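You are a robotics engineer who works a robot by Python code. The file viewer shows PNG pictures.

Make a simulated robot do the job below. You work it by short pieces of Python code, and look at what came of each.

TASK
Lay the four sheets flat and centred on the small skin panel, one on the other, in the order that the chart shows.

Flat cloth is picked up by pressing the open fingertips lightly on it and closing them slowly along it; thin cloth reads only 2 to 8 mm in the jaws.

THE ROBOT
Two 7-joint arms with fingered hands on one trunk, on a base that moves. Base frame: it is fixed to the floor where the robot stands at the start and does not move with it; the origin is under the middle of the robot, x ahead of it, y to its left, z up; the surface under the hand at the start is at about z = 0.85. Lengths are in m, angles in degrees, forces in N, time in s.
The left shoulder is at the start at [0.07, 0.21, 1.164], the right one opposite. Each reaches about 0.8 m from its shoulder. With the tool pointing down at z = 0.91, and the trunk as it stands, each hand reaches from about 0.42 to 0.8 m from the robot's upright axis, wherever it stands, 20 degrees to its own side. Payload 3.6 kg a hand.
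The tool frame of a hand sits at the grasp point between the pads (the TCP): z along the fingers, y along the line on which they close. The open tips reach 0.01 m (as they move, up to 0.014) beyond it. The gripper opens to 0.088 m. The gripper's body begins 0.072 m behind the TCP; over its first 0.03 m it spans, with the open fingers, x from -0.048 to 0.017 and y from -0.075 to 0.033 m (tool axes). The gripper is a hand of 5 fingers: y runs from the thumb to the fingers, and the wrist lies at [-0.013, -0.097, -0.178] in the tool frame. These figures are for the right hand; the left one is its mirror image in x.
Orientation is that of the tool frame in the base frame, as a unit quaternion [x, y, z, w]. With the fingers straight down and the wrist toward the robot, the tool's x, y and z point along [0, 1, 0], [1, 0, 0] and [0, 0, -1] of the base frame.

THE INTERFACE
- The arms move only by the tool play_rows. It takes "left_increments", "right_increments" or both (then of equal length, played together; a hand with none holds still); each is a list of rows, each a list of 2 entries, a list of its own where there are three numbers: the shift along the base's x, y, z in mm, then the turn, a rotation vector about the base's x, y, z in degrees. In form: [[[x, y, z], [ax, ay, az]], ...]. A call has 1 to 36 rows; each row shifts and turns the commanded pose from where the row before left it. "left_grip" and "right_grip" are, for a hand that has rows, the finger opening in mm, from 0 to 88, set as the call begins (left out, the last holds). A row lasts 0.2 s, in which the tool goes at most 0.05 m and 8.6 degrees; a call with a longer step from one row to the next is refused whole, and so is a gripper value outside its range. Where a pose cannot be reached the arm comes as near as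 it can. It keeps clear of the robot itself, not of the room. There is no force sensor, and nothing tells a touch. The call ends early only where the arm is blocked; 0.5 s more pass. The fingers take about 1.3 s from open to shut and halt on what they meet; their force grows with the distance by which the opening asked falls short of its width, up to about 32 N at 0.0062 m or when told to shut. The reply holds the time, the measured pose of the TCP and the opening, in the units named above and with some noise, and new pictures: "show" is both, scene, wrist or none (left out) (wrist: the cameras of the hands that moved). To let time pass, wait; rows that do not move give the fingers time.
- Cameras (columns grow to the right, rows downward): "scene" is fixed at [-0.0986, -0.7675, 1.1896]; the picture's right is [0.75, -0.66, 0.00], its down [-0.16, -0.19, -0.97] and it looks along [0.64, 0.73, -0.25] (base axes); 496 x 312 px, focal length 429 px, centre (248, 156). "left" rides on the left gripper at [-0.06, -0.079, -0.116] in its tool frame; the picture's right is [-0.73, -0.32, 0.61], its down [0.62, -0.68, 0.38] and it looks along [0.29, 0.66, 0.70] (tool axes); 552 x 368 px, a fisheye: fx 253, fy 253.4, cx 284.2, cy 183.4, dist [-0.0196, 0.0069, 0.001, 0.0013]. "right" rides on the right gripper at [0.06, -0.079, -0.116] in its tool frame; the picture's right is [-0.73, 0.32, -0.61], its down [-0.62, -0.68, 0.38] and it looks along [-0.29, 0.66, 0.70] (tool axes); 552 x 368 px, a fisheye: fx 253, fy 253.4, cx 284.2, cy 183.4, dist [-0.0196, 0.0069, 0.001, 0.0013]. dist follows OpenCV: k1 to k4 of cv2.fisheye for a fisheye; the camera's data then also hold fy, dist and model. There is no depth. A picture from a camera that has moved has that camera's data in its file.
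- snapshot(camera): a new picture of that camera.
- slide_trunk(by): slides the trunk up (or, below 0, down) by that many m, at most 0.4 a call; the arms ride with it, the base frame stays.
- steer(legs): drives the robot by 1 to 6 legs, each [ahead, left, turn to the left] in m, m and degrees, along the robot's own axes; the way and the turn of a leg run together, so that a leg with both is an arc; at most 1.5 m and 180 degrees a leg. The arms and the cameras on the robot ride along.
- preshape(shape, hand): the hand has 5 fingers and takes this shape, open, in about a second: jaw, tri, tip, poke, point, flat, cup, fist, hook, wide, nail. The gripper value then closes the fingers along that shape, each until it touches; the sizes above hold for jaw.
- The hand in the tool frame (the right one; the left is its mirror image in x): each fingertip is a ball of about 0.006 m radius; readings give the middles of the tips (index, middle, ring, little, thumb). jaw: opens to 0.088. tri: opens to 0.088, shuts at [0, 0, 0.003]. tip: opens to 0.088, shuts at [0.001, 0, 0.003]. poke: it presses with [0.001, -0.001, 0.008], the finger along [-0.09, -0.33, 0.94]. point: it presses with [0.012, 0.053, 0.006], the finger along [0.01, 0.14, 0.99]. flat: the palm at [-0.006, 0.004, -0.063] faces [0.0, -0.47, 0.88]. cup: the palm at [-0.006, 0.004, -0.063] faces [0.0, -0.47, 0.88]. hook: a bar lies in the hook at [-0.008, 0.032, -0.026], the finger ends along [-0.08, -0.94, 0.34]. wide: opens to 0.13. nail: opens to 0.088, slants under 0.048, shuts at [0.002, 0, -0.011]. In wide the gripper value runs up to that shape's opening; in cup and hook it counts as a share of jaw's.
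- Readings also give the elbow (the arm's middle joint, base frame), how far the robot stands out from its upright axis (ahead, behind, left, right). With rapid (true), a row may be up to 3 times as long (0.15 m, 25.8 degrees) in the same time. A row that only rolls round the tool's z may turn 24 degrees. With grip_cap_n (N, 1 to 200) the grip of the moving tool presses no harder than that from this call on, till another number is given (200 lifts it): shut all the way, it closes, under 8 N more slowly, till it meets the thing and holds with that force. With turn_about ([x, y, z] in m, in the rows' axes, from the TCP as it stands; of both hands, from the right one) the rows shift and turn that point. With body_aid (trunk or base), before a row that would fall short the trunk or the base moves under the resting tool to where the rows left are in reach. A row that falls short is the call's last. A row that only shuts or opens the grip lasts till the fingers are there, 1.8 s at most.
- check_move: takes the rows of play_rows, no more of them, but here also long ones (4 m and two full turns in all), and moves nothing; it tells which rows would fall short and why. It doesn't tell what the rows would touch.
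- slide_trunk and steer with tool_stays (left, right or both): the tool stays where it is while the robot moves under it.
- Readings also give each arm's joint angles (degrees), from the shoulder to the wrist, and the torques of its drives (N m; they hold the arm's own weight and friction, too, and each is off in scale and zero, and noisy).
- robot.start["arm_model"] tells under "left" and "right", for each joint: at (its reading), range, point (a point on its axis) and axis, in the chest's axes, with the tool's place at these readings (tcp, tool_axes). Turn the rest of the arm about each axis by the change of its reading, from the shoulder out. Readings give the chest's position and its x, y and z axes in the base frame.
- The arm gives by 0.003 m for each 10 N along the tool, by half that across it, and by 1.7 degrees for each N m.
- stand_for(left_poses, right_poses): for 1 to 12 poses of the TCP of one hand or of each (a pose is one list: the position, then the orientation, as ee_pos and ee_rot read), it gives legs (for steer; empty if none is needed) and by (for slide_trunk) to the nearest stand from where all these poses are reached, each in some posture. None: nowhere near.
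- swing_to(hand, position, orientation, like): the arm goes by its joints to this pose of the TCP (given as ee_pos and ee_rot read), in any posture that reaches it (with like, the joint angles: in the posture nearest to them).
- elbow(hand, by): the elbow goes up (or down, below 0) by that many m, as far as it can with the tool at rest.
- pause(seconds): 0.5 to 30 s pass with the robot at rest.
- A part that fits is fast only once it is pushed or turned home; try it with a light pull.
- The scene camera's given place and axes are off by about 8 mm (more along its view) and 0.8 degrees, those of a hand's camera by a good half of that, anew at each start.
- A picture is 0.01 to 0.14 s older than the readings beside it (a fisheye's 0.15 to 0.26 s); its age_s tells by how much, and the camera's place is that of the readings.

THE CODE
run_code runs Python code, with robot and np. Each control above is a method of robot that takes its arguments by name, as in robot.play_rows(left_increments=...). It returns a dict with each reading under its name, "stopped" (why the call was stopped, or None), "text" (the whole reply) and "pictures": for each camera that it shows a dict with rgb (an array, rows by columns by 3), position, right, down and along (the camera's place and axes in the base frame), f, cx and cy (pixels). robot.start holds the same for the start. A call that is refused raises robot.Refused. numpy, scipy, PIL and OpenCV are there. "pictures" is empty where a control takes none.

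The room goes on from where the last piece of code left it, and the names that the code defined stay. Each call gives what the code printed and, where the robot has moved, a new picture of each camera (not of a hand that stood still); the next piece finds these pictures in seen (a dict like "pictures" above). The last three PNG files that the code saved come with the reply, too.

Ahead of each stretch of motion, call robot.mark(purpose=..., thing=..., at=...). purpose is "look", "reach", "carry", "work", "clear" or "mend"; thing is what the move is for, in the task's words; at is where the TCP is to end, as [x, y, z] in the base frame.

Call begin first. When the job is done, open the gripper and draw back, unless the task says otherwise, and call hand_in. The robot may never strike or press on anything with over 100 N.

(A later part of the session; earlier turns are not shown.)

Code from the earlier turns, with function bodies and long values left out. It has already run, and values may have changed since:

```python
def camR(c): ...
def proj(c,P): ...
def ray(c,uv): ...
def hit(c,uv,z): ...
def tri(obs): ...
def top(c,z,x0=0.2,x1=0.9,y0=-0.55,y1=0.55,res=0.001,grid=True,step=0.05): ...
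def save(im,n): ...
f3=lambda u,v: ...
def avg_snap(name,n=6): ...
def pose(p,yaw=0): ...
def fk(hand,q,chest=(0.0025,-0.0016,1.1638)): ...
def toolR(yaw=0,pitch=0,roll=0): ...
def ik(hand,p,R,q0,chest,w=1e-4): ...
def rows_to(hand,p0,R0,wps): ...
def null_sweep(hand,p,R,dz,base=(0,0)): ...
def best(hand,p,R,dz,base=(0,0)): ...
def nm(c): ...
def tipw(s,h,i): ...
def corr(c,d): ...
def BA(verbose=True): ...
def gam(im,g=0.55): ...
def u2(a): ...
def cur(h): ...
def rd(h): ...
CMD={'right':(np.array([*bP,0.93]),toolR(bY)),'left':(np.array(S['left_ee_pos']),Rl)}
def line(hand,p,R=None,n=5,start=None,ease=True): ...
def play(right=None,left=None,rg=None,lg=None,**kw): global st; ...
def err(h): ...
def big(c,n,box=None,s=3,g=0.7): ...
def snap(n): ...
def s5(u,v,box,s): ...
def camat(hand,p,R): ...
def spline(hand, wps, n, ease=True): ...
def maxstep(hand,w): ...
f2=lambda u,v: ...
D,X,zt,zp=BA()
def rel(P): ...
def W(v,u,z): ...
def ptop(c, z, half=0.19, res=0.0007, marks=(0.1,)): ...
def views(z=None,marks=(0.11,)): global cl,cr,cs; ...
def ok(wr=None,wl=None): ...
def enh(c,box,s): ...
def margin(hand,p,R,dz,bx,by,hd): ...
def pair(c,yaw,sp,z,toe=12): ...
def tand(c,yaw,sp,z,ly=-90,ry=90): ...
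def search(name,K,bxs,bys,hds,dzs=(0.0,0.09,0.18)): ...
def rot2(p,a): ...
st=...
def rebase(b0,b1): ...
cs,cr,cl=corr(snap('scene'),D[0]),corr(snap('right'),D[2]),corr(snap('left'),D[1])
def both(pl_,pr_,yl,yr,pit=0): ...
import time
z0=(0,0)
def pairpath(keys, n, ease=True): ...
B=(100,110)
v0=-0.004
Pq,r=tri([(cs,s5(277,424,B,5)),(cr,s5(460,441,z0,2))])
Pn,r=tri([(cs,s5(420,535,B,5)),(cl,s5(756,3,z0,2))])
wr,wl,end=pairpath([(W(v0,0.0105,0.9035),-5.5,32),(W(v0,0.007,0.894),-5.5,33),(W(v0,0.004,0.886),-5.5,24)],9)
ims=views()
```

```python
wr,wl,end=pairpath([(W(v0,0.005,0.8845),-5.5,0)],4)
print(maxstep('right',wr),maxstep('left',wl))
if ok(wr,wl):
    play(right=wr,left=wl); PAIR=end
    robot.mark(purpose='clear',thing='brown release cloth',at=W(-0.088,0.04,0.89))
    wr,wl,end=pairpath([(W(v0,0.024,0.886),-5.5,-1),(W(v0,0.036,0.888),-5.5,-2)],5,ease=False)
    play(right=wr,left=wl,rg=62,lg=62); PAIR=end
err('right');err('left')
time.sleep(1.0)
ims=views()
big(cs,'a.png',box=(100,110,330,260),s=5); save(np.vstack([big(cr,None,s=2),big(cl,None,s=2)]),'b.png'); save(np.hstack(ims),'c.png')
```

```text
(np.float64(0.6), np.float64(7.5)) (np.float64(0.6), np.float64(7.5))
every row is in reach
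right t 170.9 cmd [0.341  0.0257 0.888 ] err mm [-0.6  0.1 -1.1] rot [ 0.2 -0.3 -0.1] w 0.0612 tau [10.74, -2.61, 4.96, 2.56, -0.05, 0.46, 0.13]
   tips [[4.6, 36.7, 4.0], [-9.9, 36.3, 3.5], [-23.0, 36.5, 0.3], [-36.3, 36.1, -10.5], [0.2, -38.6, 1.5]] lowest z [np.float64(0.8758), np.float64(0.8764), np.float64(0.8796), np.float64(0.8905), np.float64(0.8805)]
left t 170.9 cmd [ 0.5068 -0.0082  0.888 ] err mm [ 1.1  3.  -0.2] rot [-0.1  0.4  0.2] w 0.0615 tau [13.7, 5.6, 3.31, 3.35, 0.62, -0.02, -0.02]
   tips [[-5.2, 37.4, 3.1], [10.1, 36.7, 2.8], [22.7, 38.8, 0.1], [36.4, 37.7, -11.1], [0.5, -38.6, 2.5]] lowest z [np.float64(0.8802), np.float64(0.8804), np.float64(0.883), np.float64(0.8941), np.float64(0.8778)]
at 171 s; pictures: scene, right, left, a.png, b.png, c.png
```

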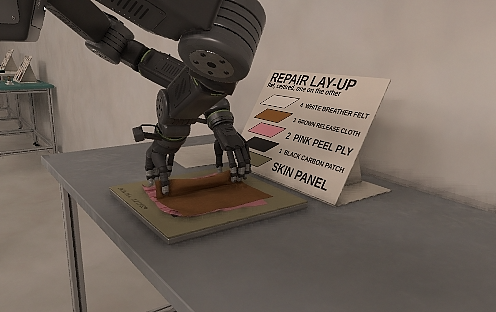

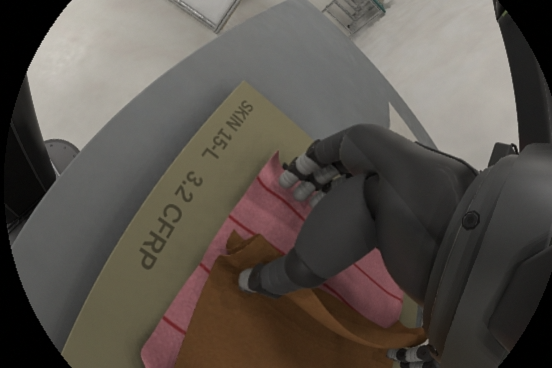

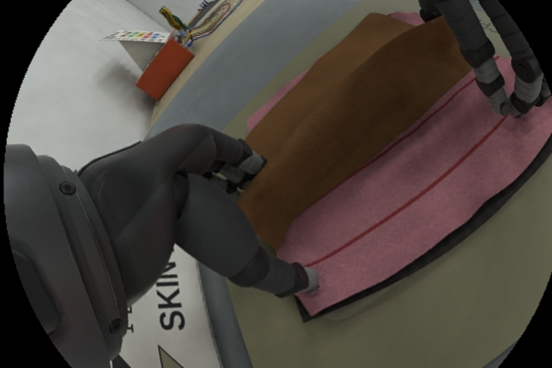

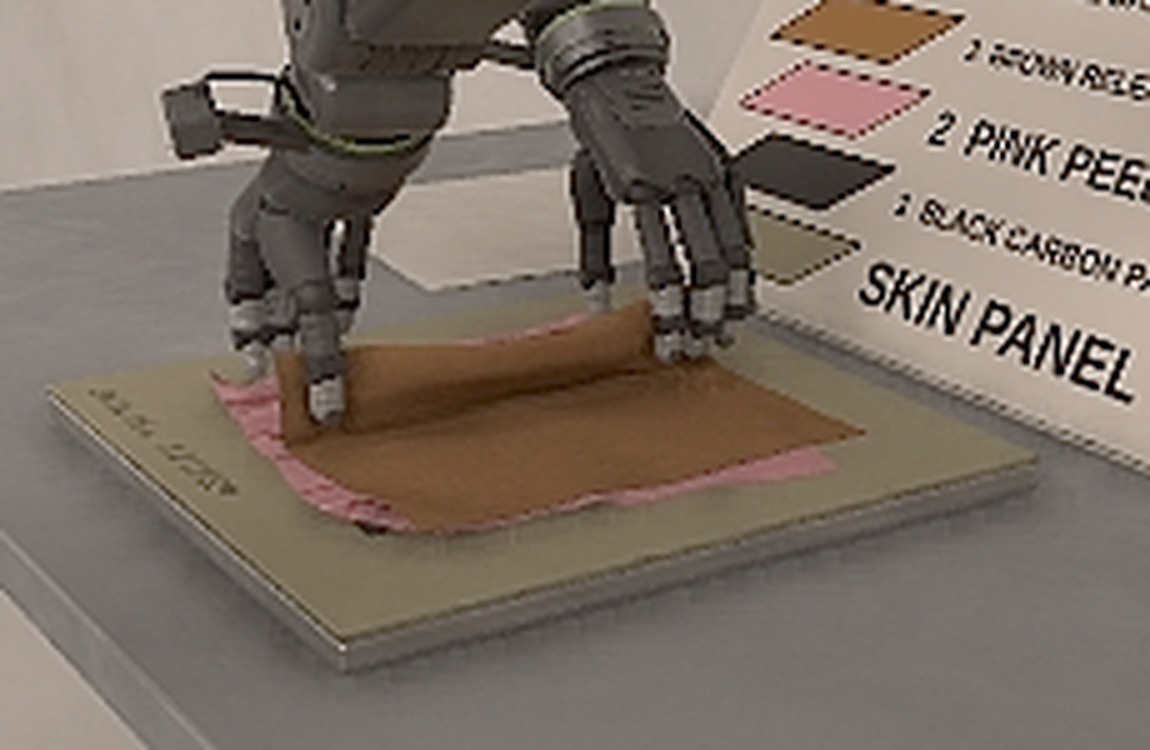

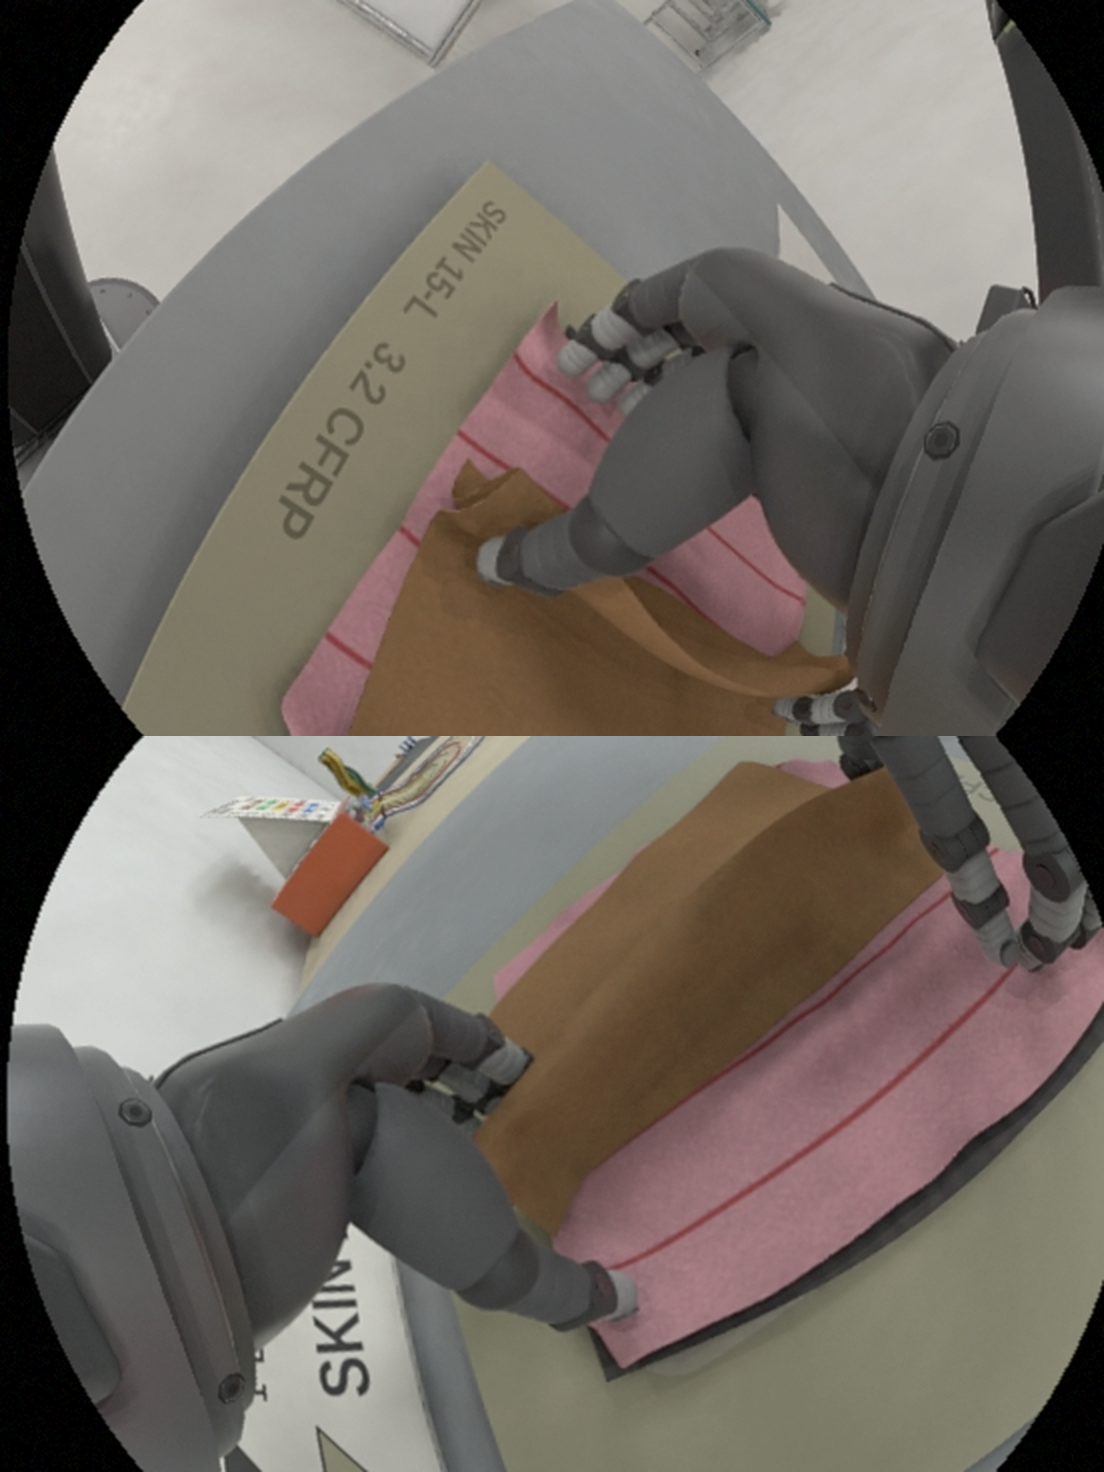

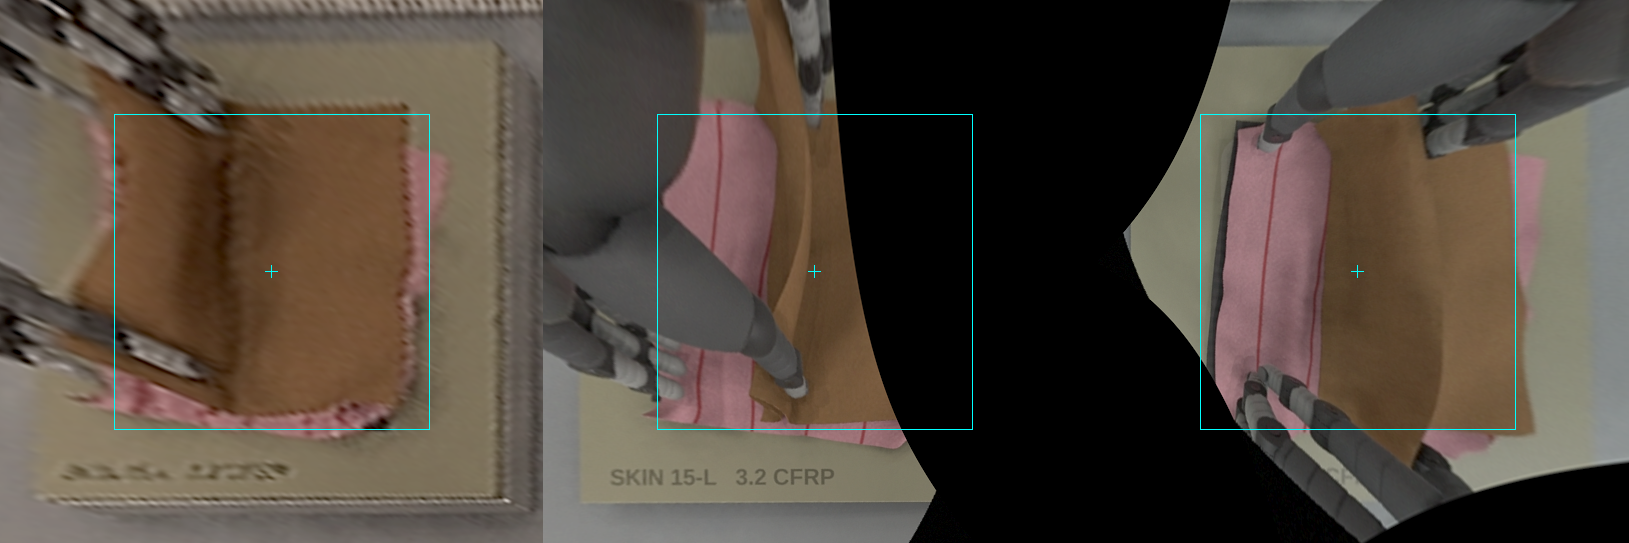

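```python
cr=corr(avg_snap('right',4)[0],D[2]); cl=corr(avg_snap('left',4)[0],D[1]); cs=corr(avg_snap('scene',4)[0],D[0])
big(cs,'a.png',box=(135,155,275,225),s=9); big(cr,'b.png',box=(190,200,440,368),s=5); big(cl,'c.png',box=(210,0,520,300),s=4)
for h in('right','left'): print(h,rel(cur(h)[0]),[rel(tipw(st,h,i)) for i in (0,1,2,4)])
for uv in [(557,502),(585,440),(680,375),(760,320),(860,235),(945,155)]:
    print(uv,[rel(hit(cl,s5(*uv,z0,2),z)) for z in (0.870,0.875)])
for uv in [(468,459),(640,575),(700,625),(770,655),(795,642)]:
    print(uv,[rel(hit(cr,s5(*uv,z0,2),z)) for z in (0.870,0.875)])
```

```text
right [-0.0889  0.043   0.8869] [array([-0.0914,  0.0798,  0.8818]), array([-0.0769,  0.0786,  0.8824]), array([-0.0639,  0.0781,  0.8856]), array([-0.0913,  0.0045,  0.8865])]
left [0.0811 0.0321 0.8878] [array([ 0.0739, -0.0051,  0.8862]), array([ 0.0892, -0.0052,  0.8864]), array([ 0.1017, -0.0078,  0.889 ]), array([0.0835, 0.0705, 0.8838])]
(557, 502) [array([0.0994, 0.0347, 0.87  ]), array([0.0966, 0.0381, 0.875 ])]
(585, 440) [array([0.0803, 0.0221, 0.87  ]), array([0.0782, 0.026 , 0.875 ])]
(680, 375) [array([0.0416, 0.0272, 0.87  ]), array([0.0411, 0.0309, 0.875 ])]
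(760, 320) [array([0.0115, 0.0319, 0.87  ]), array([0.0121, 0.0354, 0.875 ])]
(860, 235) [array([-0.0312,  0.0345,  0.87  ]), array([-0.0289,  0.038 ,  0.875 ])]
(945, 155) [array([-0.0765,  0.0364,  0.87  ]), array([-0.0725,  0.0398,  0.875 ])]
(468, 459) [array([-0.1058,  0.0358,  0.87  ]), array([-0.1074,  0.0335,  0.875 ])]
(640, 575) [array([-0.0243,  0.0323,  0.87  ]), array([-0.0289,  0.03  ,  0.875 ])]
(700, 625) [array([0.0176, 0.0247, 0.87  ]), array([0.0115, 0.0227, 0.875 ])]
(770, 655) [array([0.0801, 0.0254, 0.87  ]), array([0.0717, 0.0234, 0.875 ])]
(795, 642) [array([0.1054, 0.0385, 0.87  ]), array([0.0962, 0.0361, 0.875 ])]
at 171 s; pictures: a.png, b.png, c.png
```

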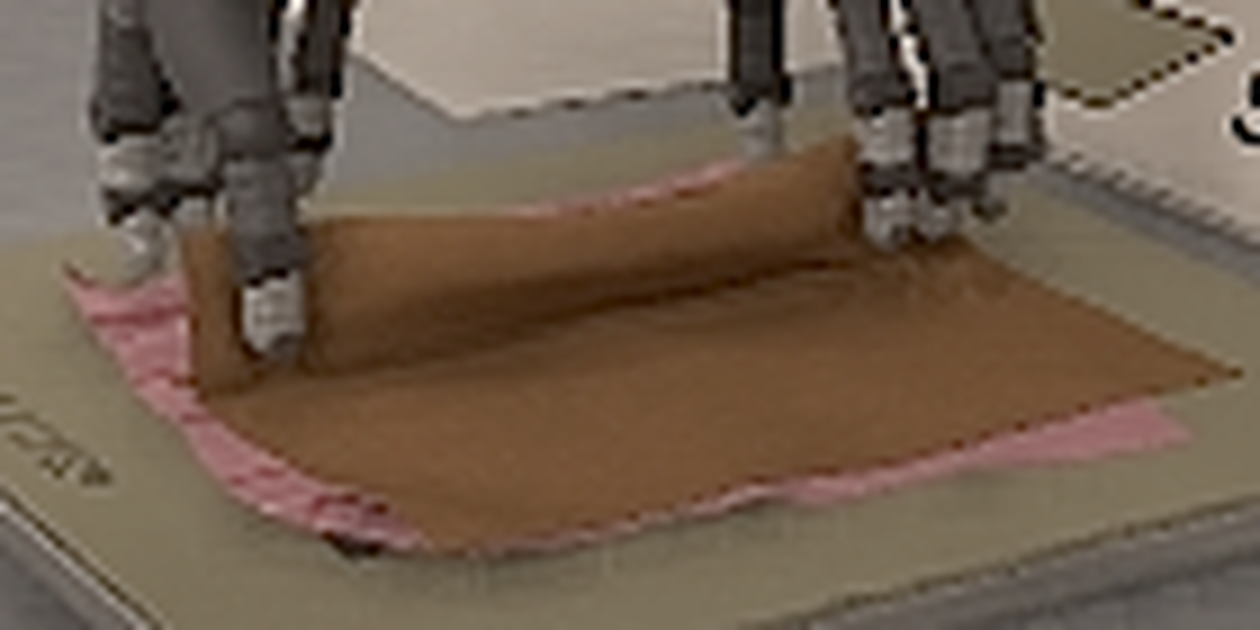

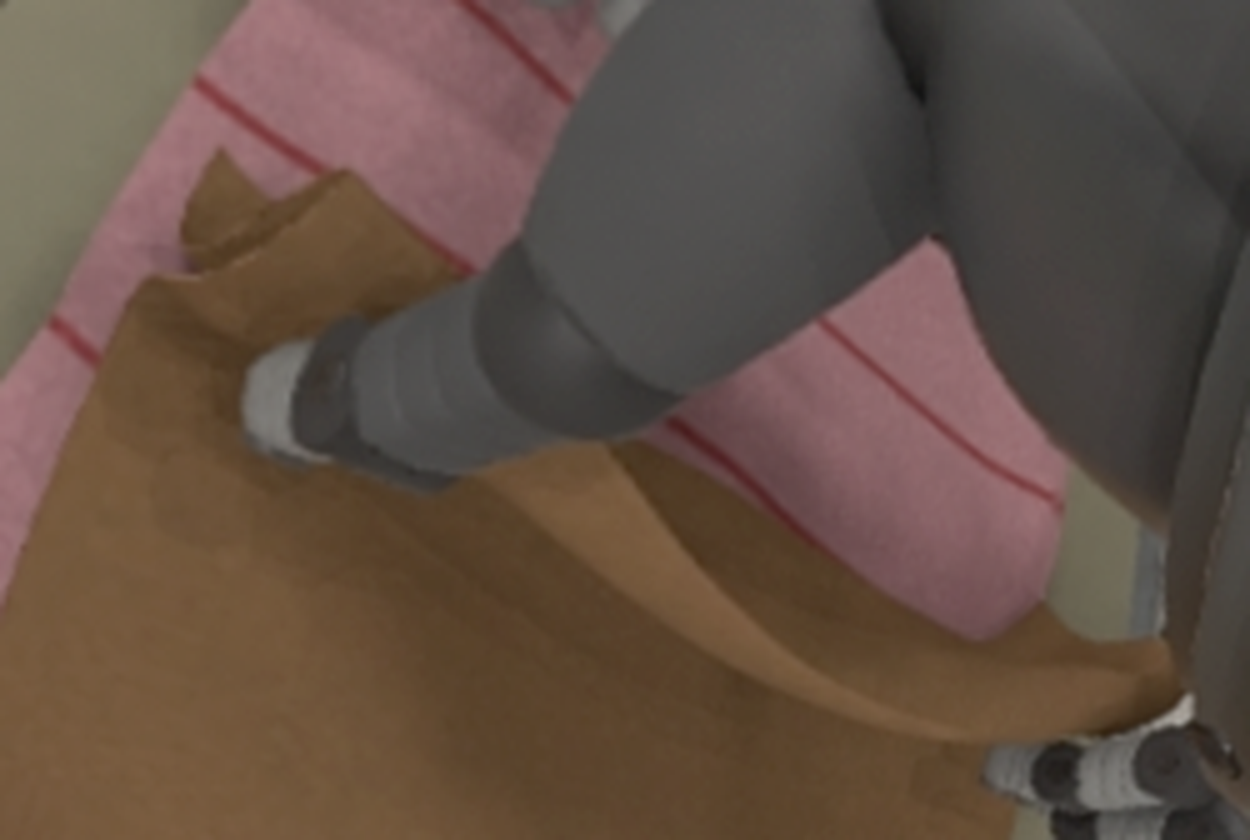

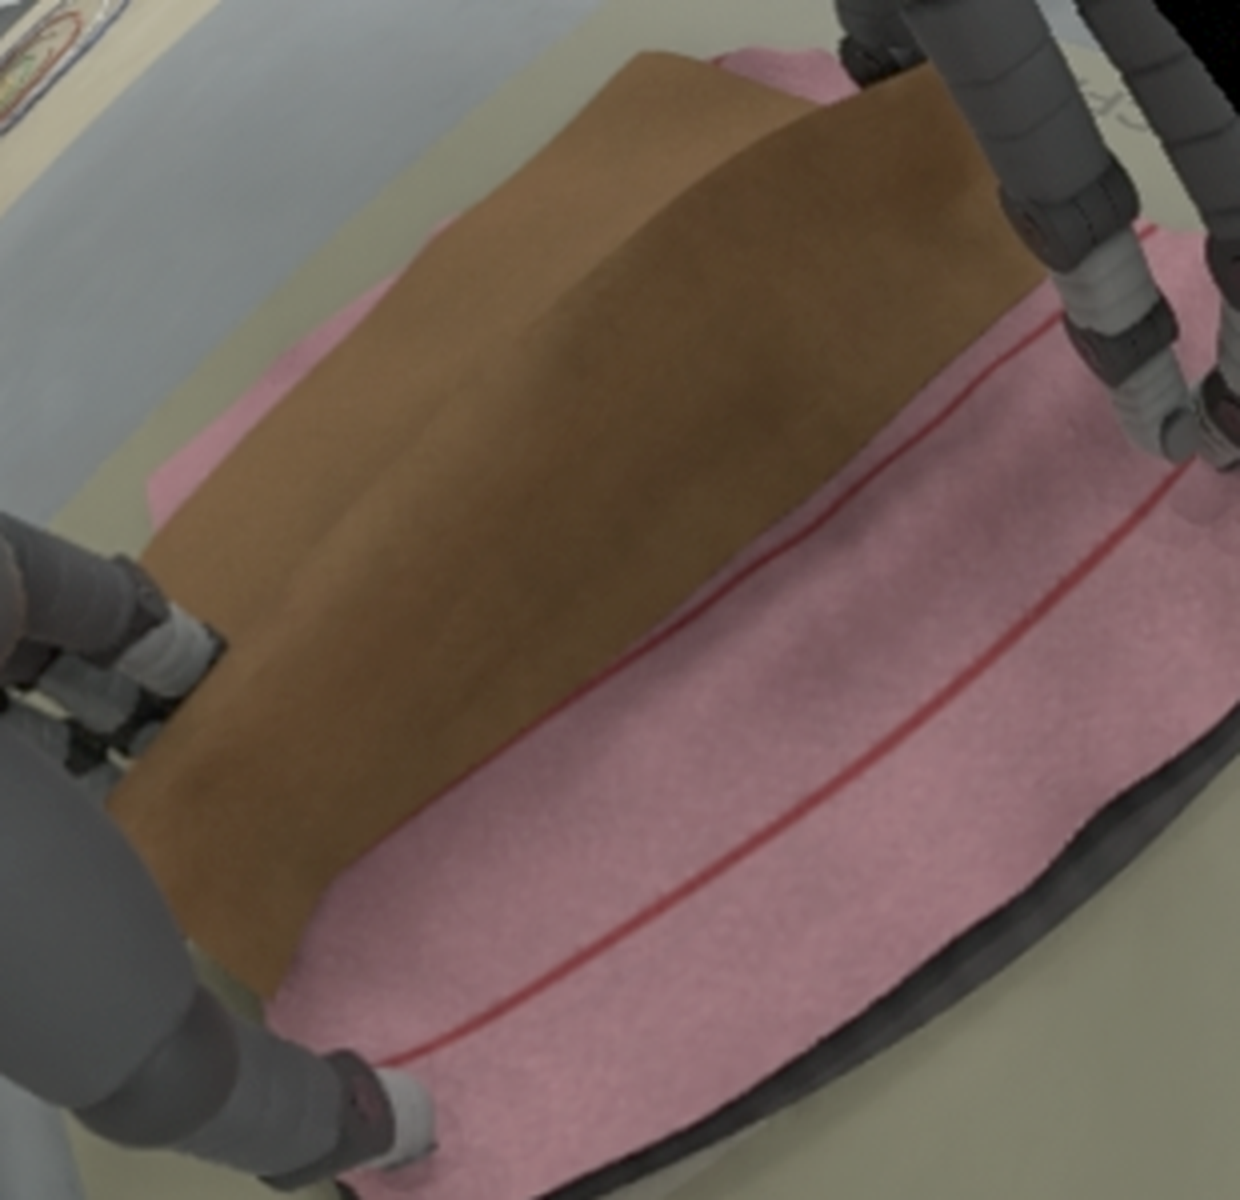

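```python
def tcp_for(h,i,P,yaw,pitch,roll=0):
    # TCP that puts the lowest point of digit i at P
    R=toolR(yaw,pitch,roll); return np.array(P)+[0,0,0.006]-R@np.array(st[h+'_fingertips'][i])
def digits():
    for h in('right','left'):
        print(h,[(rel(tipw(st,h,i))-[0,0,0.006]).round(4).tolist() for i in (0,1,4)],'err',((cur(h)[0]-CMD[h][0])*1000).round(1),'tau',st[h+'_joint torques'][:4])
def look(box=(100,110,330,260),s=5,wait=0.6):
    global ims
    time.sleep(wait); ims=views()
    big(cs,'a.png',box=box,s=s); save(np.vstack([big(cr,None,s=2),big(cl,None,s=2)]),'b.png'); save(np.hstack(ims),'c.png')
eL=np.array([0.0012,0.0022,0.0003]); eR=np.array([0.0005,-0.001,0.0])
TR=lambda v,u,z:(tcp_for('right',0,W(v,u,z),82,7)-eR,82,7)
TL=lambda v,u,z:(tcp_for('left',4,W(v,u,z),-98,-7)-eL,-98,-7)
robot.mark(purpose='work',thing='brown release cloth',at=[float(x) for x in TR(-0.088,0.1,0.871)[0]])
wr=spline('right',[TR(-0.09,0.052,0.893),TR(-0.088,0.029,0.890),TR(-0.088,0.026,0.872)],8)
wl=spline('left',[TL(0.078,0.045,0.897),TL(0.071,0.019,0.894),TL(0.070,0.016,0.872)],8)
print(maxstep('right',wr),maxstep('left',wl))
if ok(wr,wl): play(right=wr,left=wl)
digits(); look()
```

```text
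(np.float64(15.5), np.float64(1.8)) (np.float64(17.4), np.float64(1.9))
every row is in reach
right [[-0.0911, 0.027, 0.8716], [-0.0766, 0.0264, 0.8722], [-0.0882, -0.0475, 0.8831]] err [-2.5  0.4 -0.4] tau [11.07, -2.04, 4.81, 1.93]
left [[0.0634, -0.06, 0.8807], [0.0788, -0.0595, 0.8808], [0.0702, 0.0154, 0.8718]] err [1.6 1.5 0.2] tau [13.85, 4.62, 2.98, 4.25]
at 173 s; pictures: scene, right, left, a.png, b.png, c.png
```

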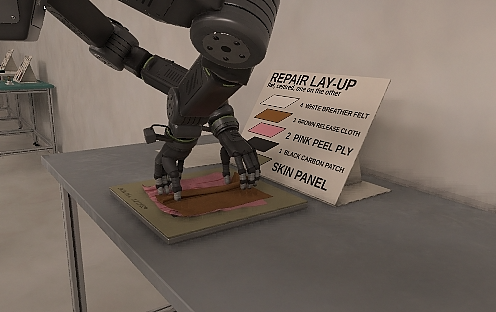

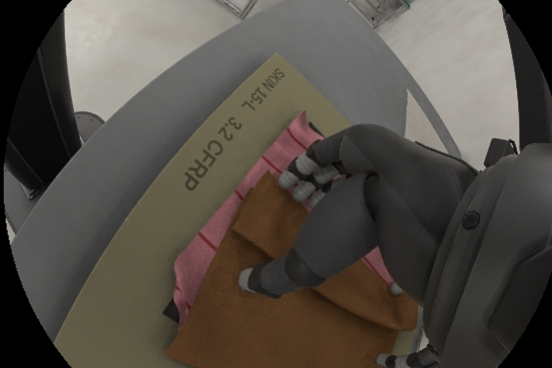

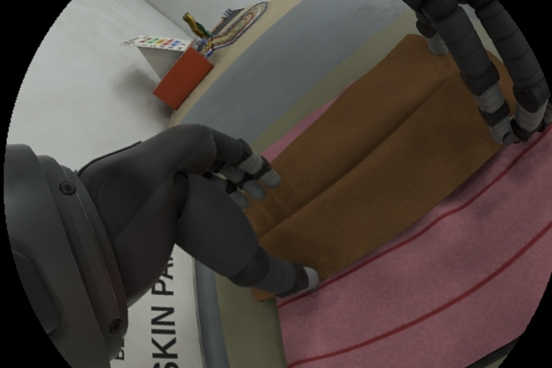

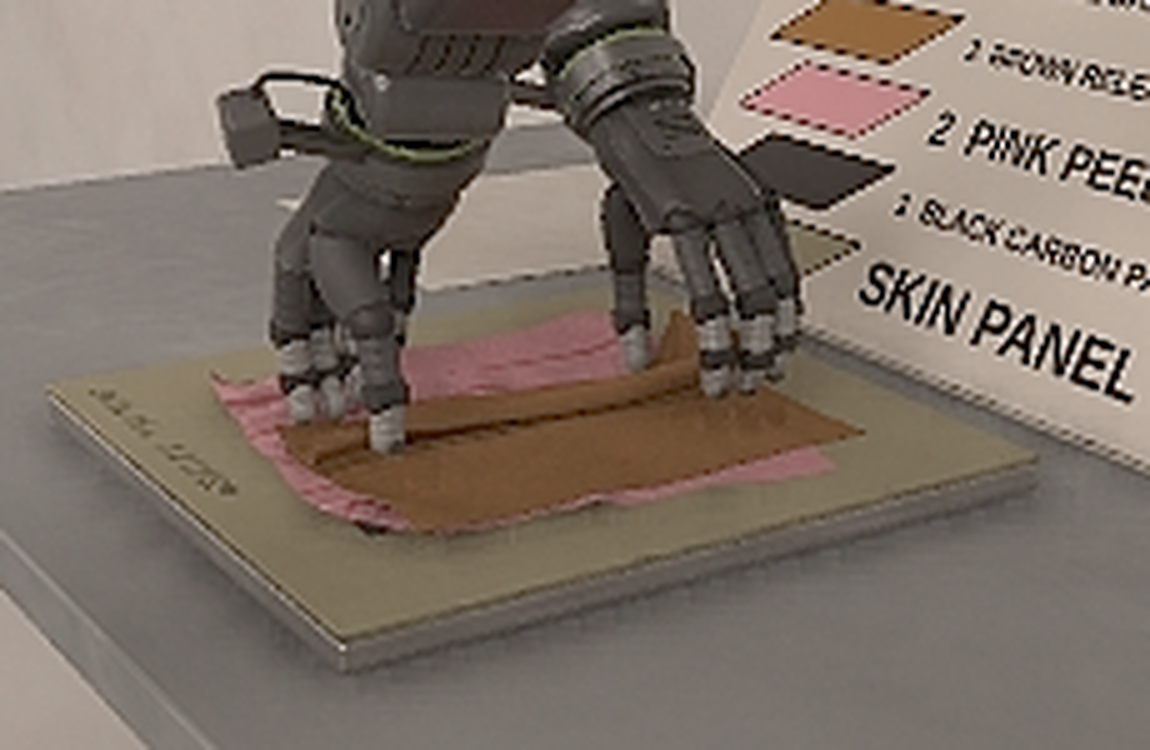

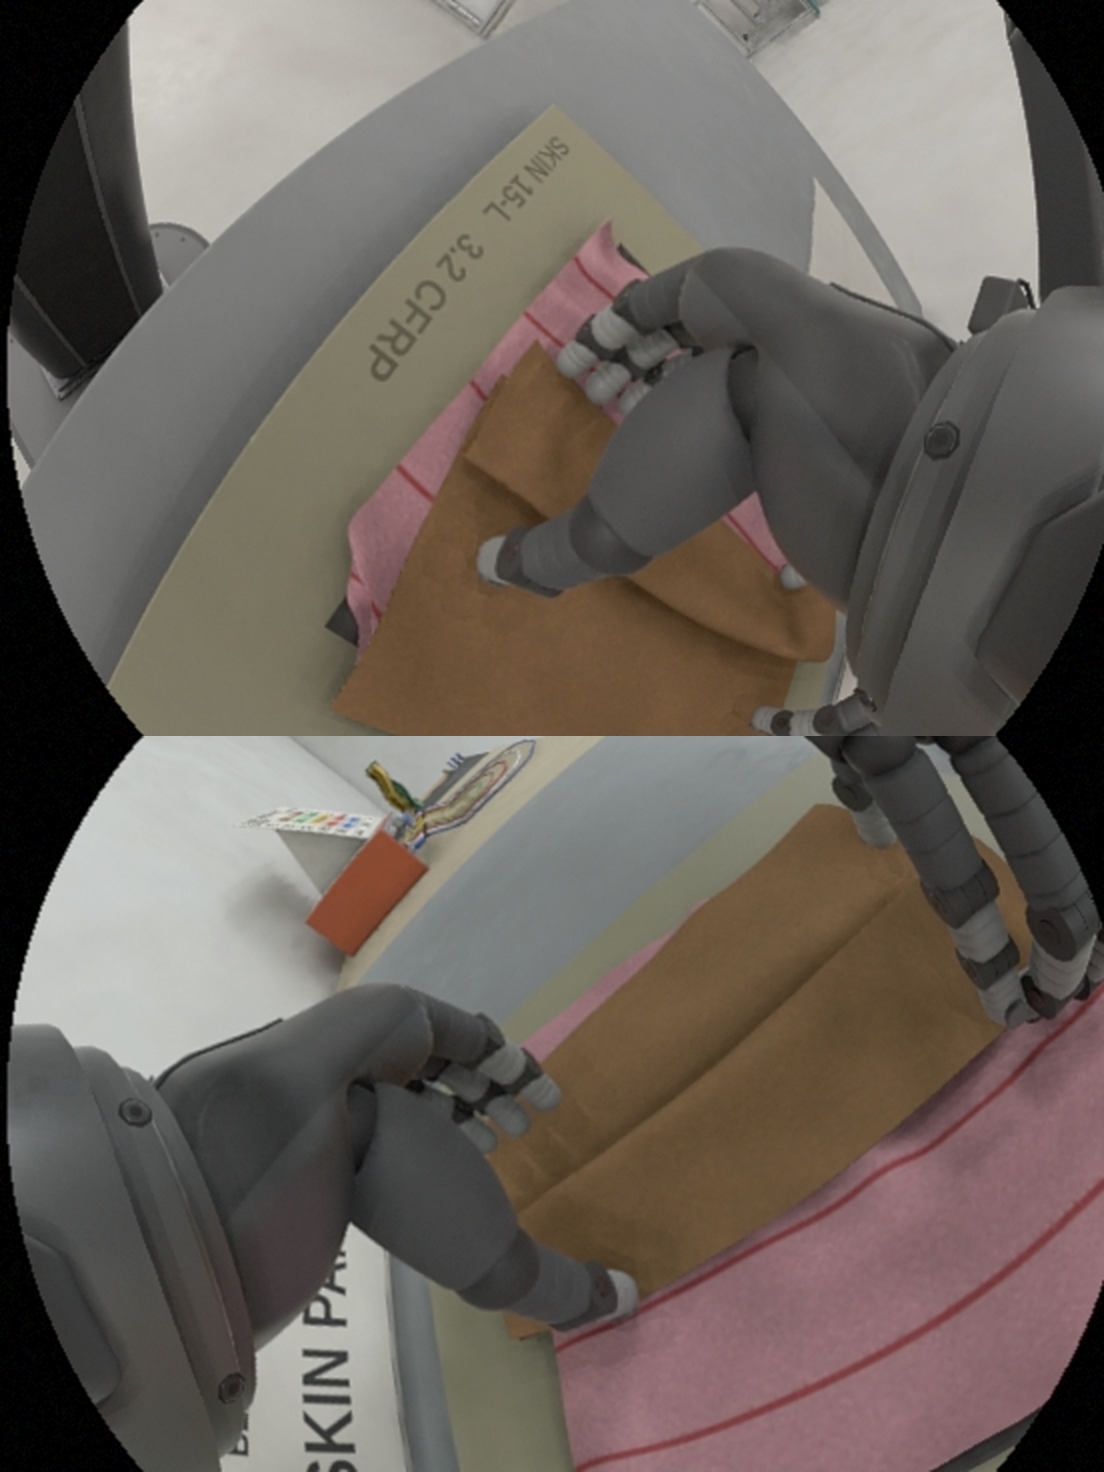

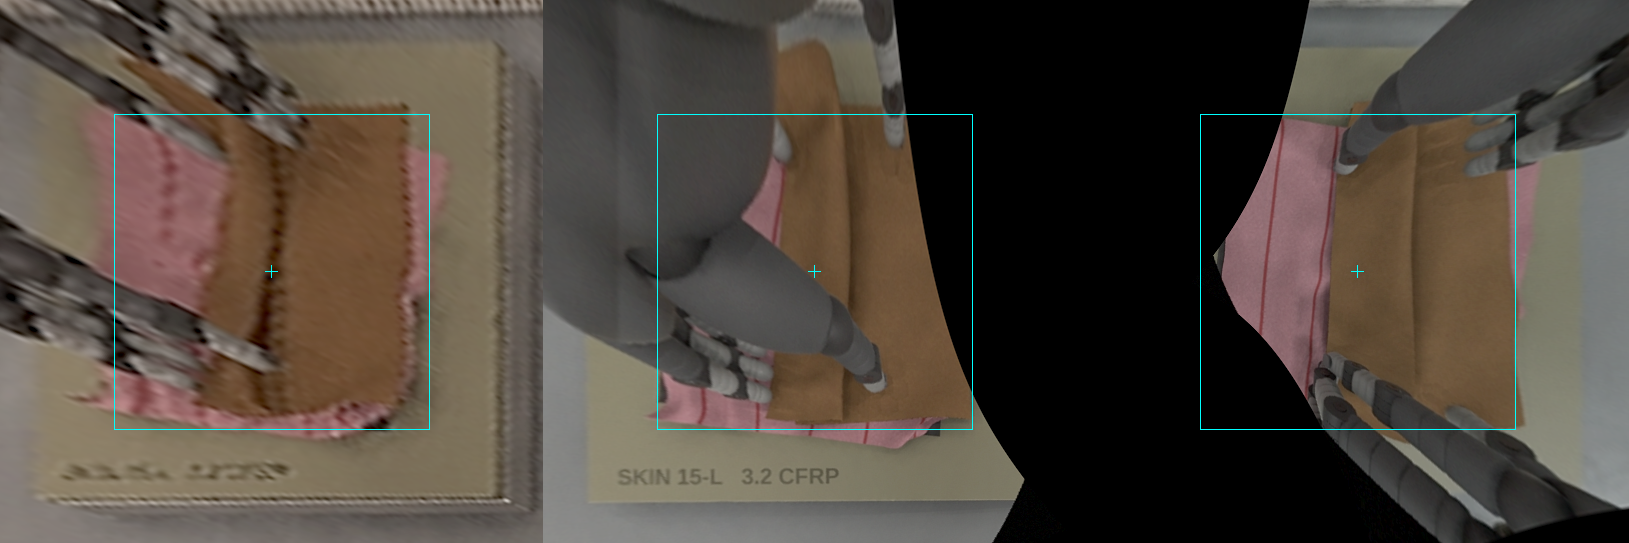

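```python
cr=corr(avg_snap('right',4)[0],D[2]); cl=corr(avg_snap('left',4)[0],D[1]); cs=corr(avg_snap('scene',4)[0],D[0])
big(cs,'a.png',box=(135,155,275,225),s=9); big(cr,'b.png',box=(200,150,440,368),s=5); big(cl,'c.png',box=(220,60,552,330),s=4)
for uv in [(510,602),(660,555),(740,505),(830,440),(920,365),(990,300)]:
    print(uv,[rel(hit(cl,s5(*uv,z0,2),z)) for z in (0.870,0.875)])
for uv in [(537,341),(610,420),(730,520),(780,570)]:
    print(uv,[rel(hit(cr,s5(*uv,z0,2),z)) for z in (0.870,0.875)])
```

```text
(510, 602) [array([0.1146, 0.0047, 0.87  ]), array([0.1102, 0.0077, 0.875 ])]
(660, 555) [array([0.0602, 0.0179, 0.87  ]), array([0.0581, 0.0203, 0.875 ])]
(740, 505) [array([0.0349, 0.0191, 0.87  ]), array([0.0339, 0.0214, 0.875 ])]
(830, 440) [array([0.0073, 0.0201, 0.87  ]), array([0.0075, 0.0224, 0.875 ])]
(920, 365) [array([-0.0224,  0.021 ,  0.87  ]), array([-0.0209,  0.0233,  0.875 ])]
(990, 300) [array([-0.0491,  0.0222,  0.87  ]), array([-0.0465,  0.0244,  0.875 ])]
(537, 341) [array([-0.1031,  0.0308,  0.87  ]), array([-0.1046,  0.027 ,  0.875 ])]
(610, 420) [array([-0.0625,  0.0247,  0.87  ]), array([-0.0654,  0.0212,  0.875 ])]
(730, 520) [array([0.0183, 0.0243, 0.87  ]), array([0.0125, 0.0208, 0.875 ])]
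(780, 570) [array([0.069 , 0.0199, 0.87  ]), array([0.0614, 0.0165, 0.875 ])]
at 173 s; pictures: a.png, b.png, c.png
```

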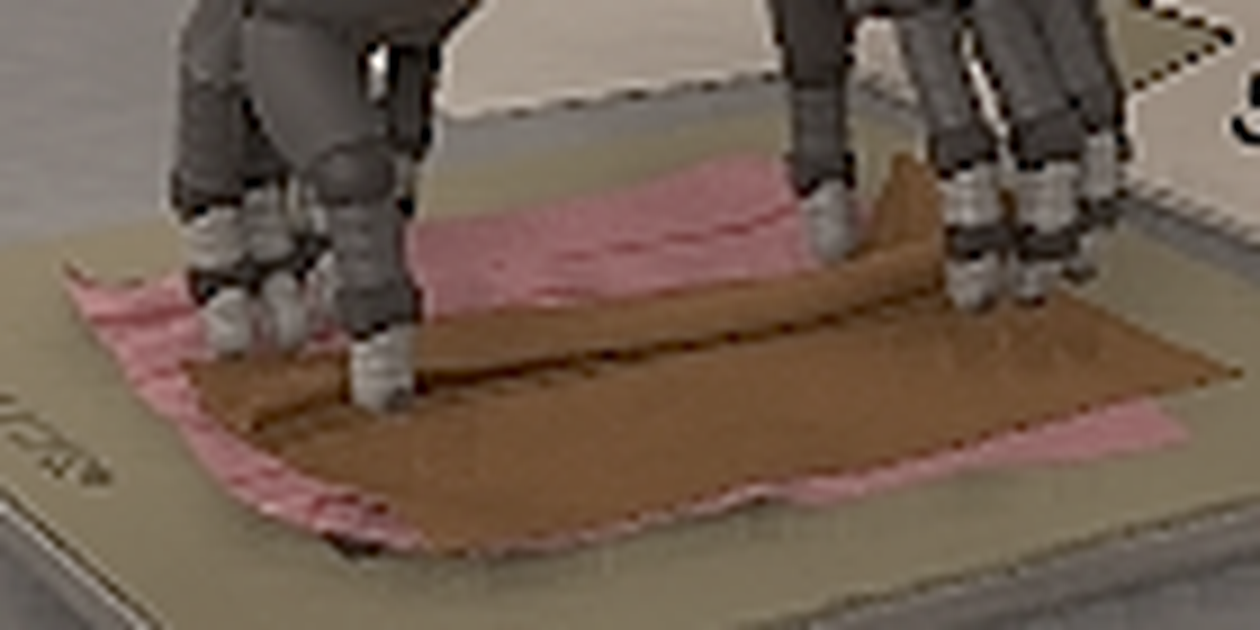

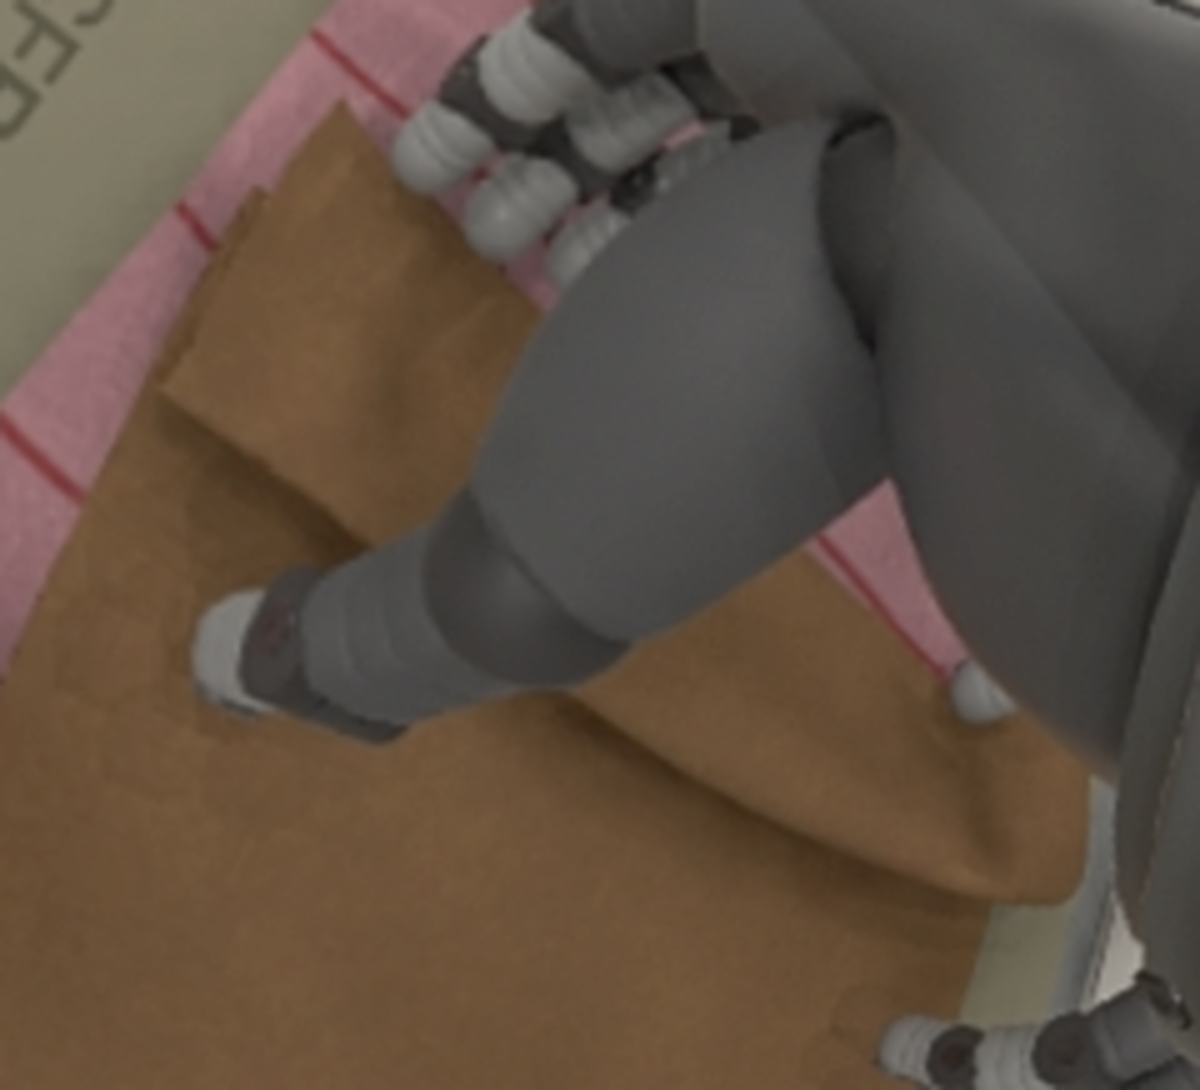

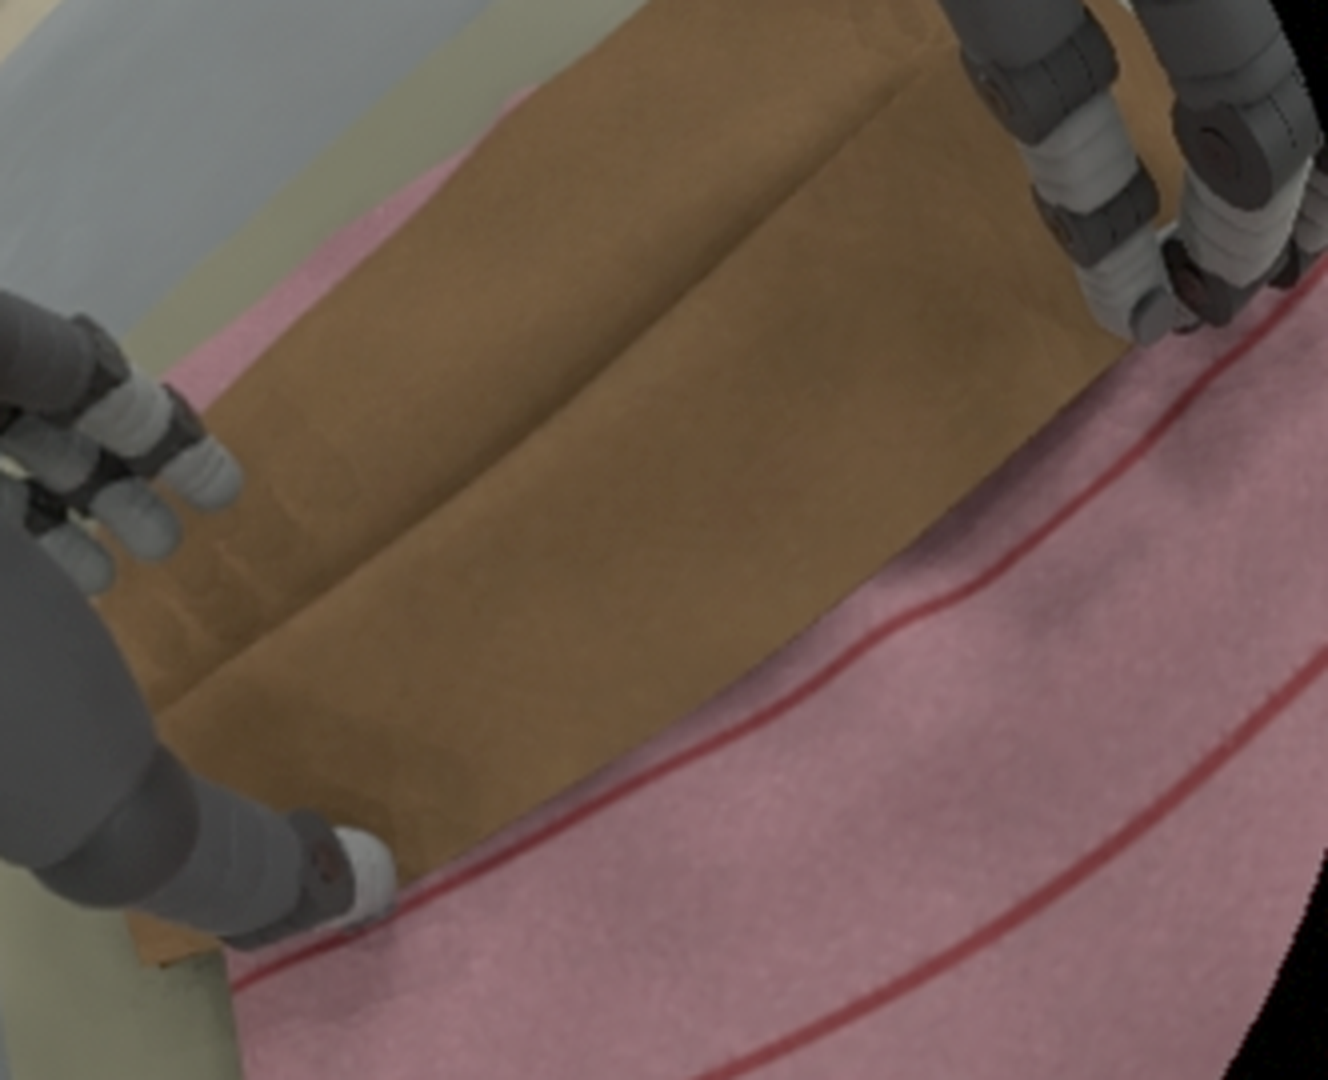

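```python
eL=np.array([0.0015,0.0015,0.0002]); eR=np.array([-0.001,0.0,-0.0003])
wr=spline('right',[TR(-0.088,0.025,0.881),TR(-0.088,0.0155,0.882),TR(-0.088,0.0135,0.871)],5)
wl=spline('left',[TL(0.071,0.014,0.881),TL(0.073,0.008,0.882),TL(0.073,0.0065,0.871)],5)
if ok(wr,wl): play(right=wr,left=wl)
digits()
wr=spline('right',[TR(-0.088,0.037,0.8705)],5)
wl=spline('left',[TL(0.073,0.033,0.8705)],5)
play(right=wr,left=wl)
digits(); look()
```

```text
every row is in reach
right [[-0.0887, 0.0132, 0.8711], [-0.0742, 0.0126, 0.8717], [-0.0857, -0.0613, 0.8825]] err [-1.7 -0.2 -0.3] tau [11.21, -1.79, 4.59, 1.81]
left [[0.0653, -0.0679, 0.8802], [0.0806, -0.0673, 0.8803], [0.0718, 0.0075, 0.8713]] err [0.8 2.6 0.6] tau [14.16, 3.05, 3.02, 3.85]
right [[-0.086, 0.0371, 0.8709], [-0.0716, 0.0365, 0.8715], [-0.083, -0.0374, 0.8824]] err [ 1.  -0.2  0.1] tau [11.5, -2.24, 5.05, 2.54]
left [[0.0653, -0.0417, 0.8774], [0.0806, -0.0411, 0.8775], [0.0718, 0.0337, 0.8685]] err [ 0.8  2.3 -1.7] tau [13.45, 5.29, 3.04, 4.08]
at 176 s; pictures: scene, right, left, a.png, b.png, c.png
```

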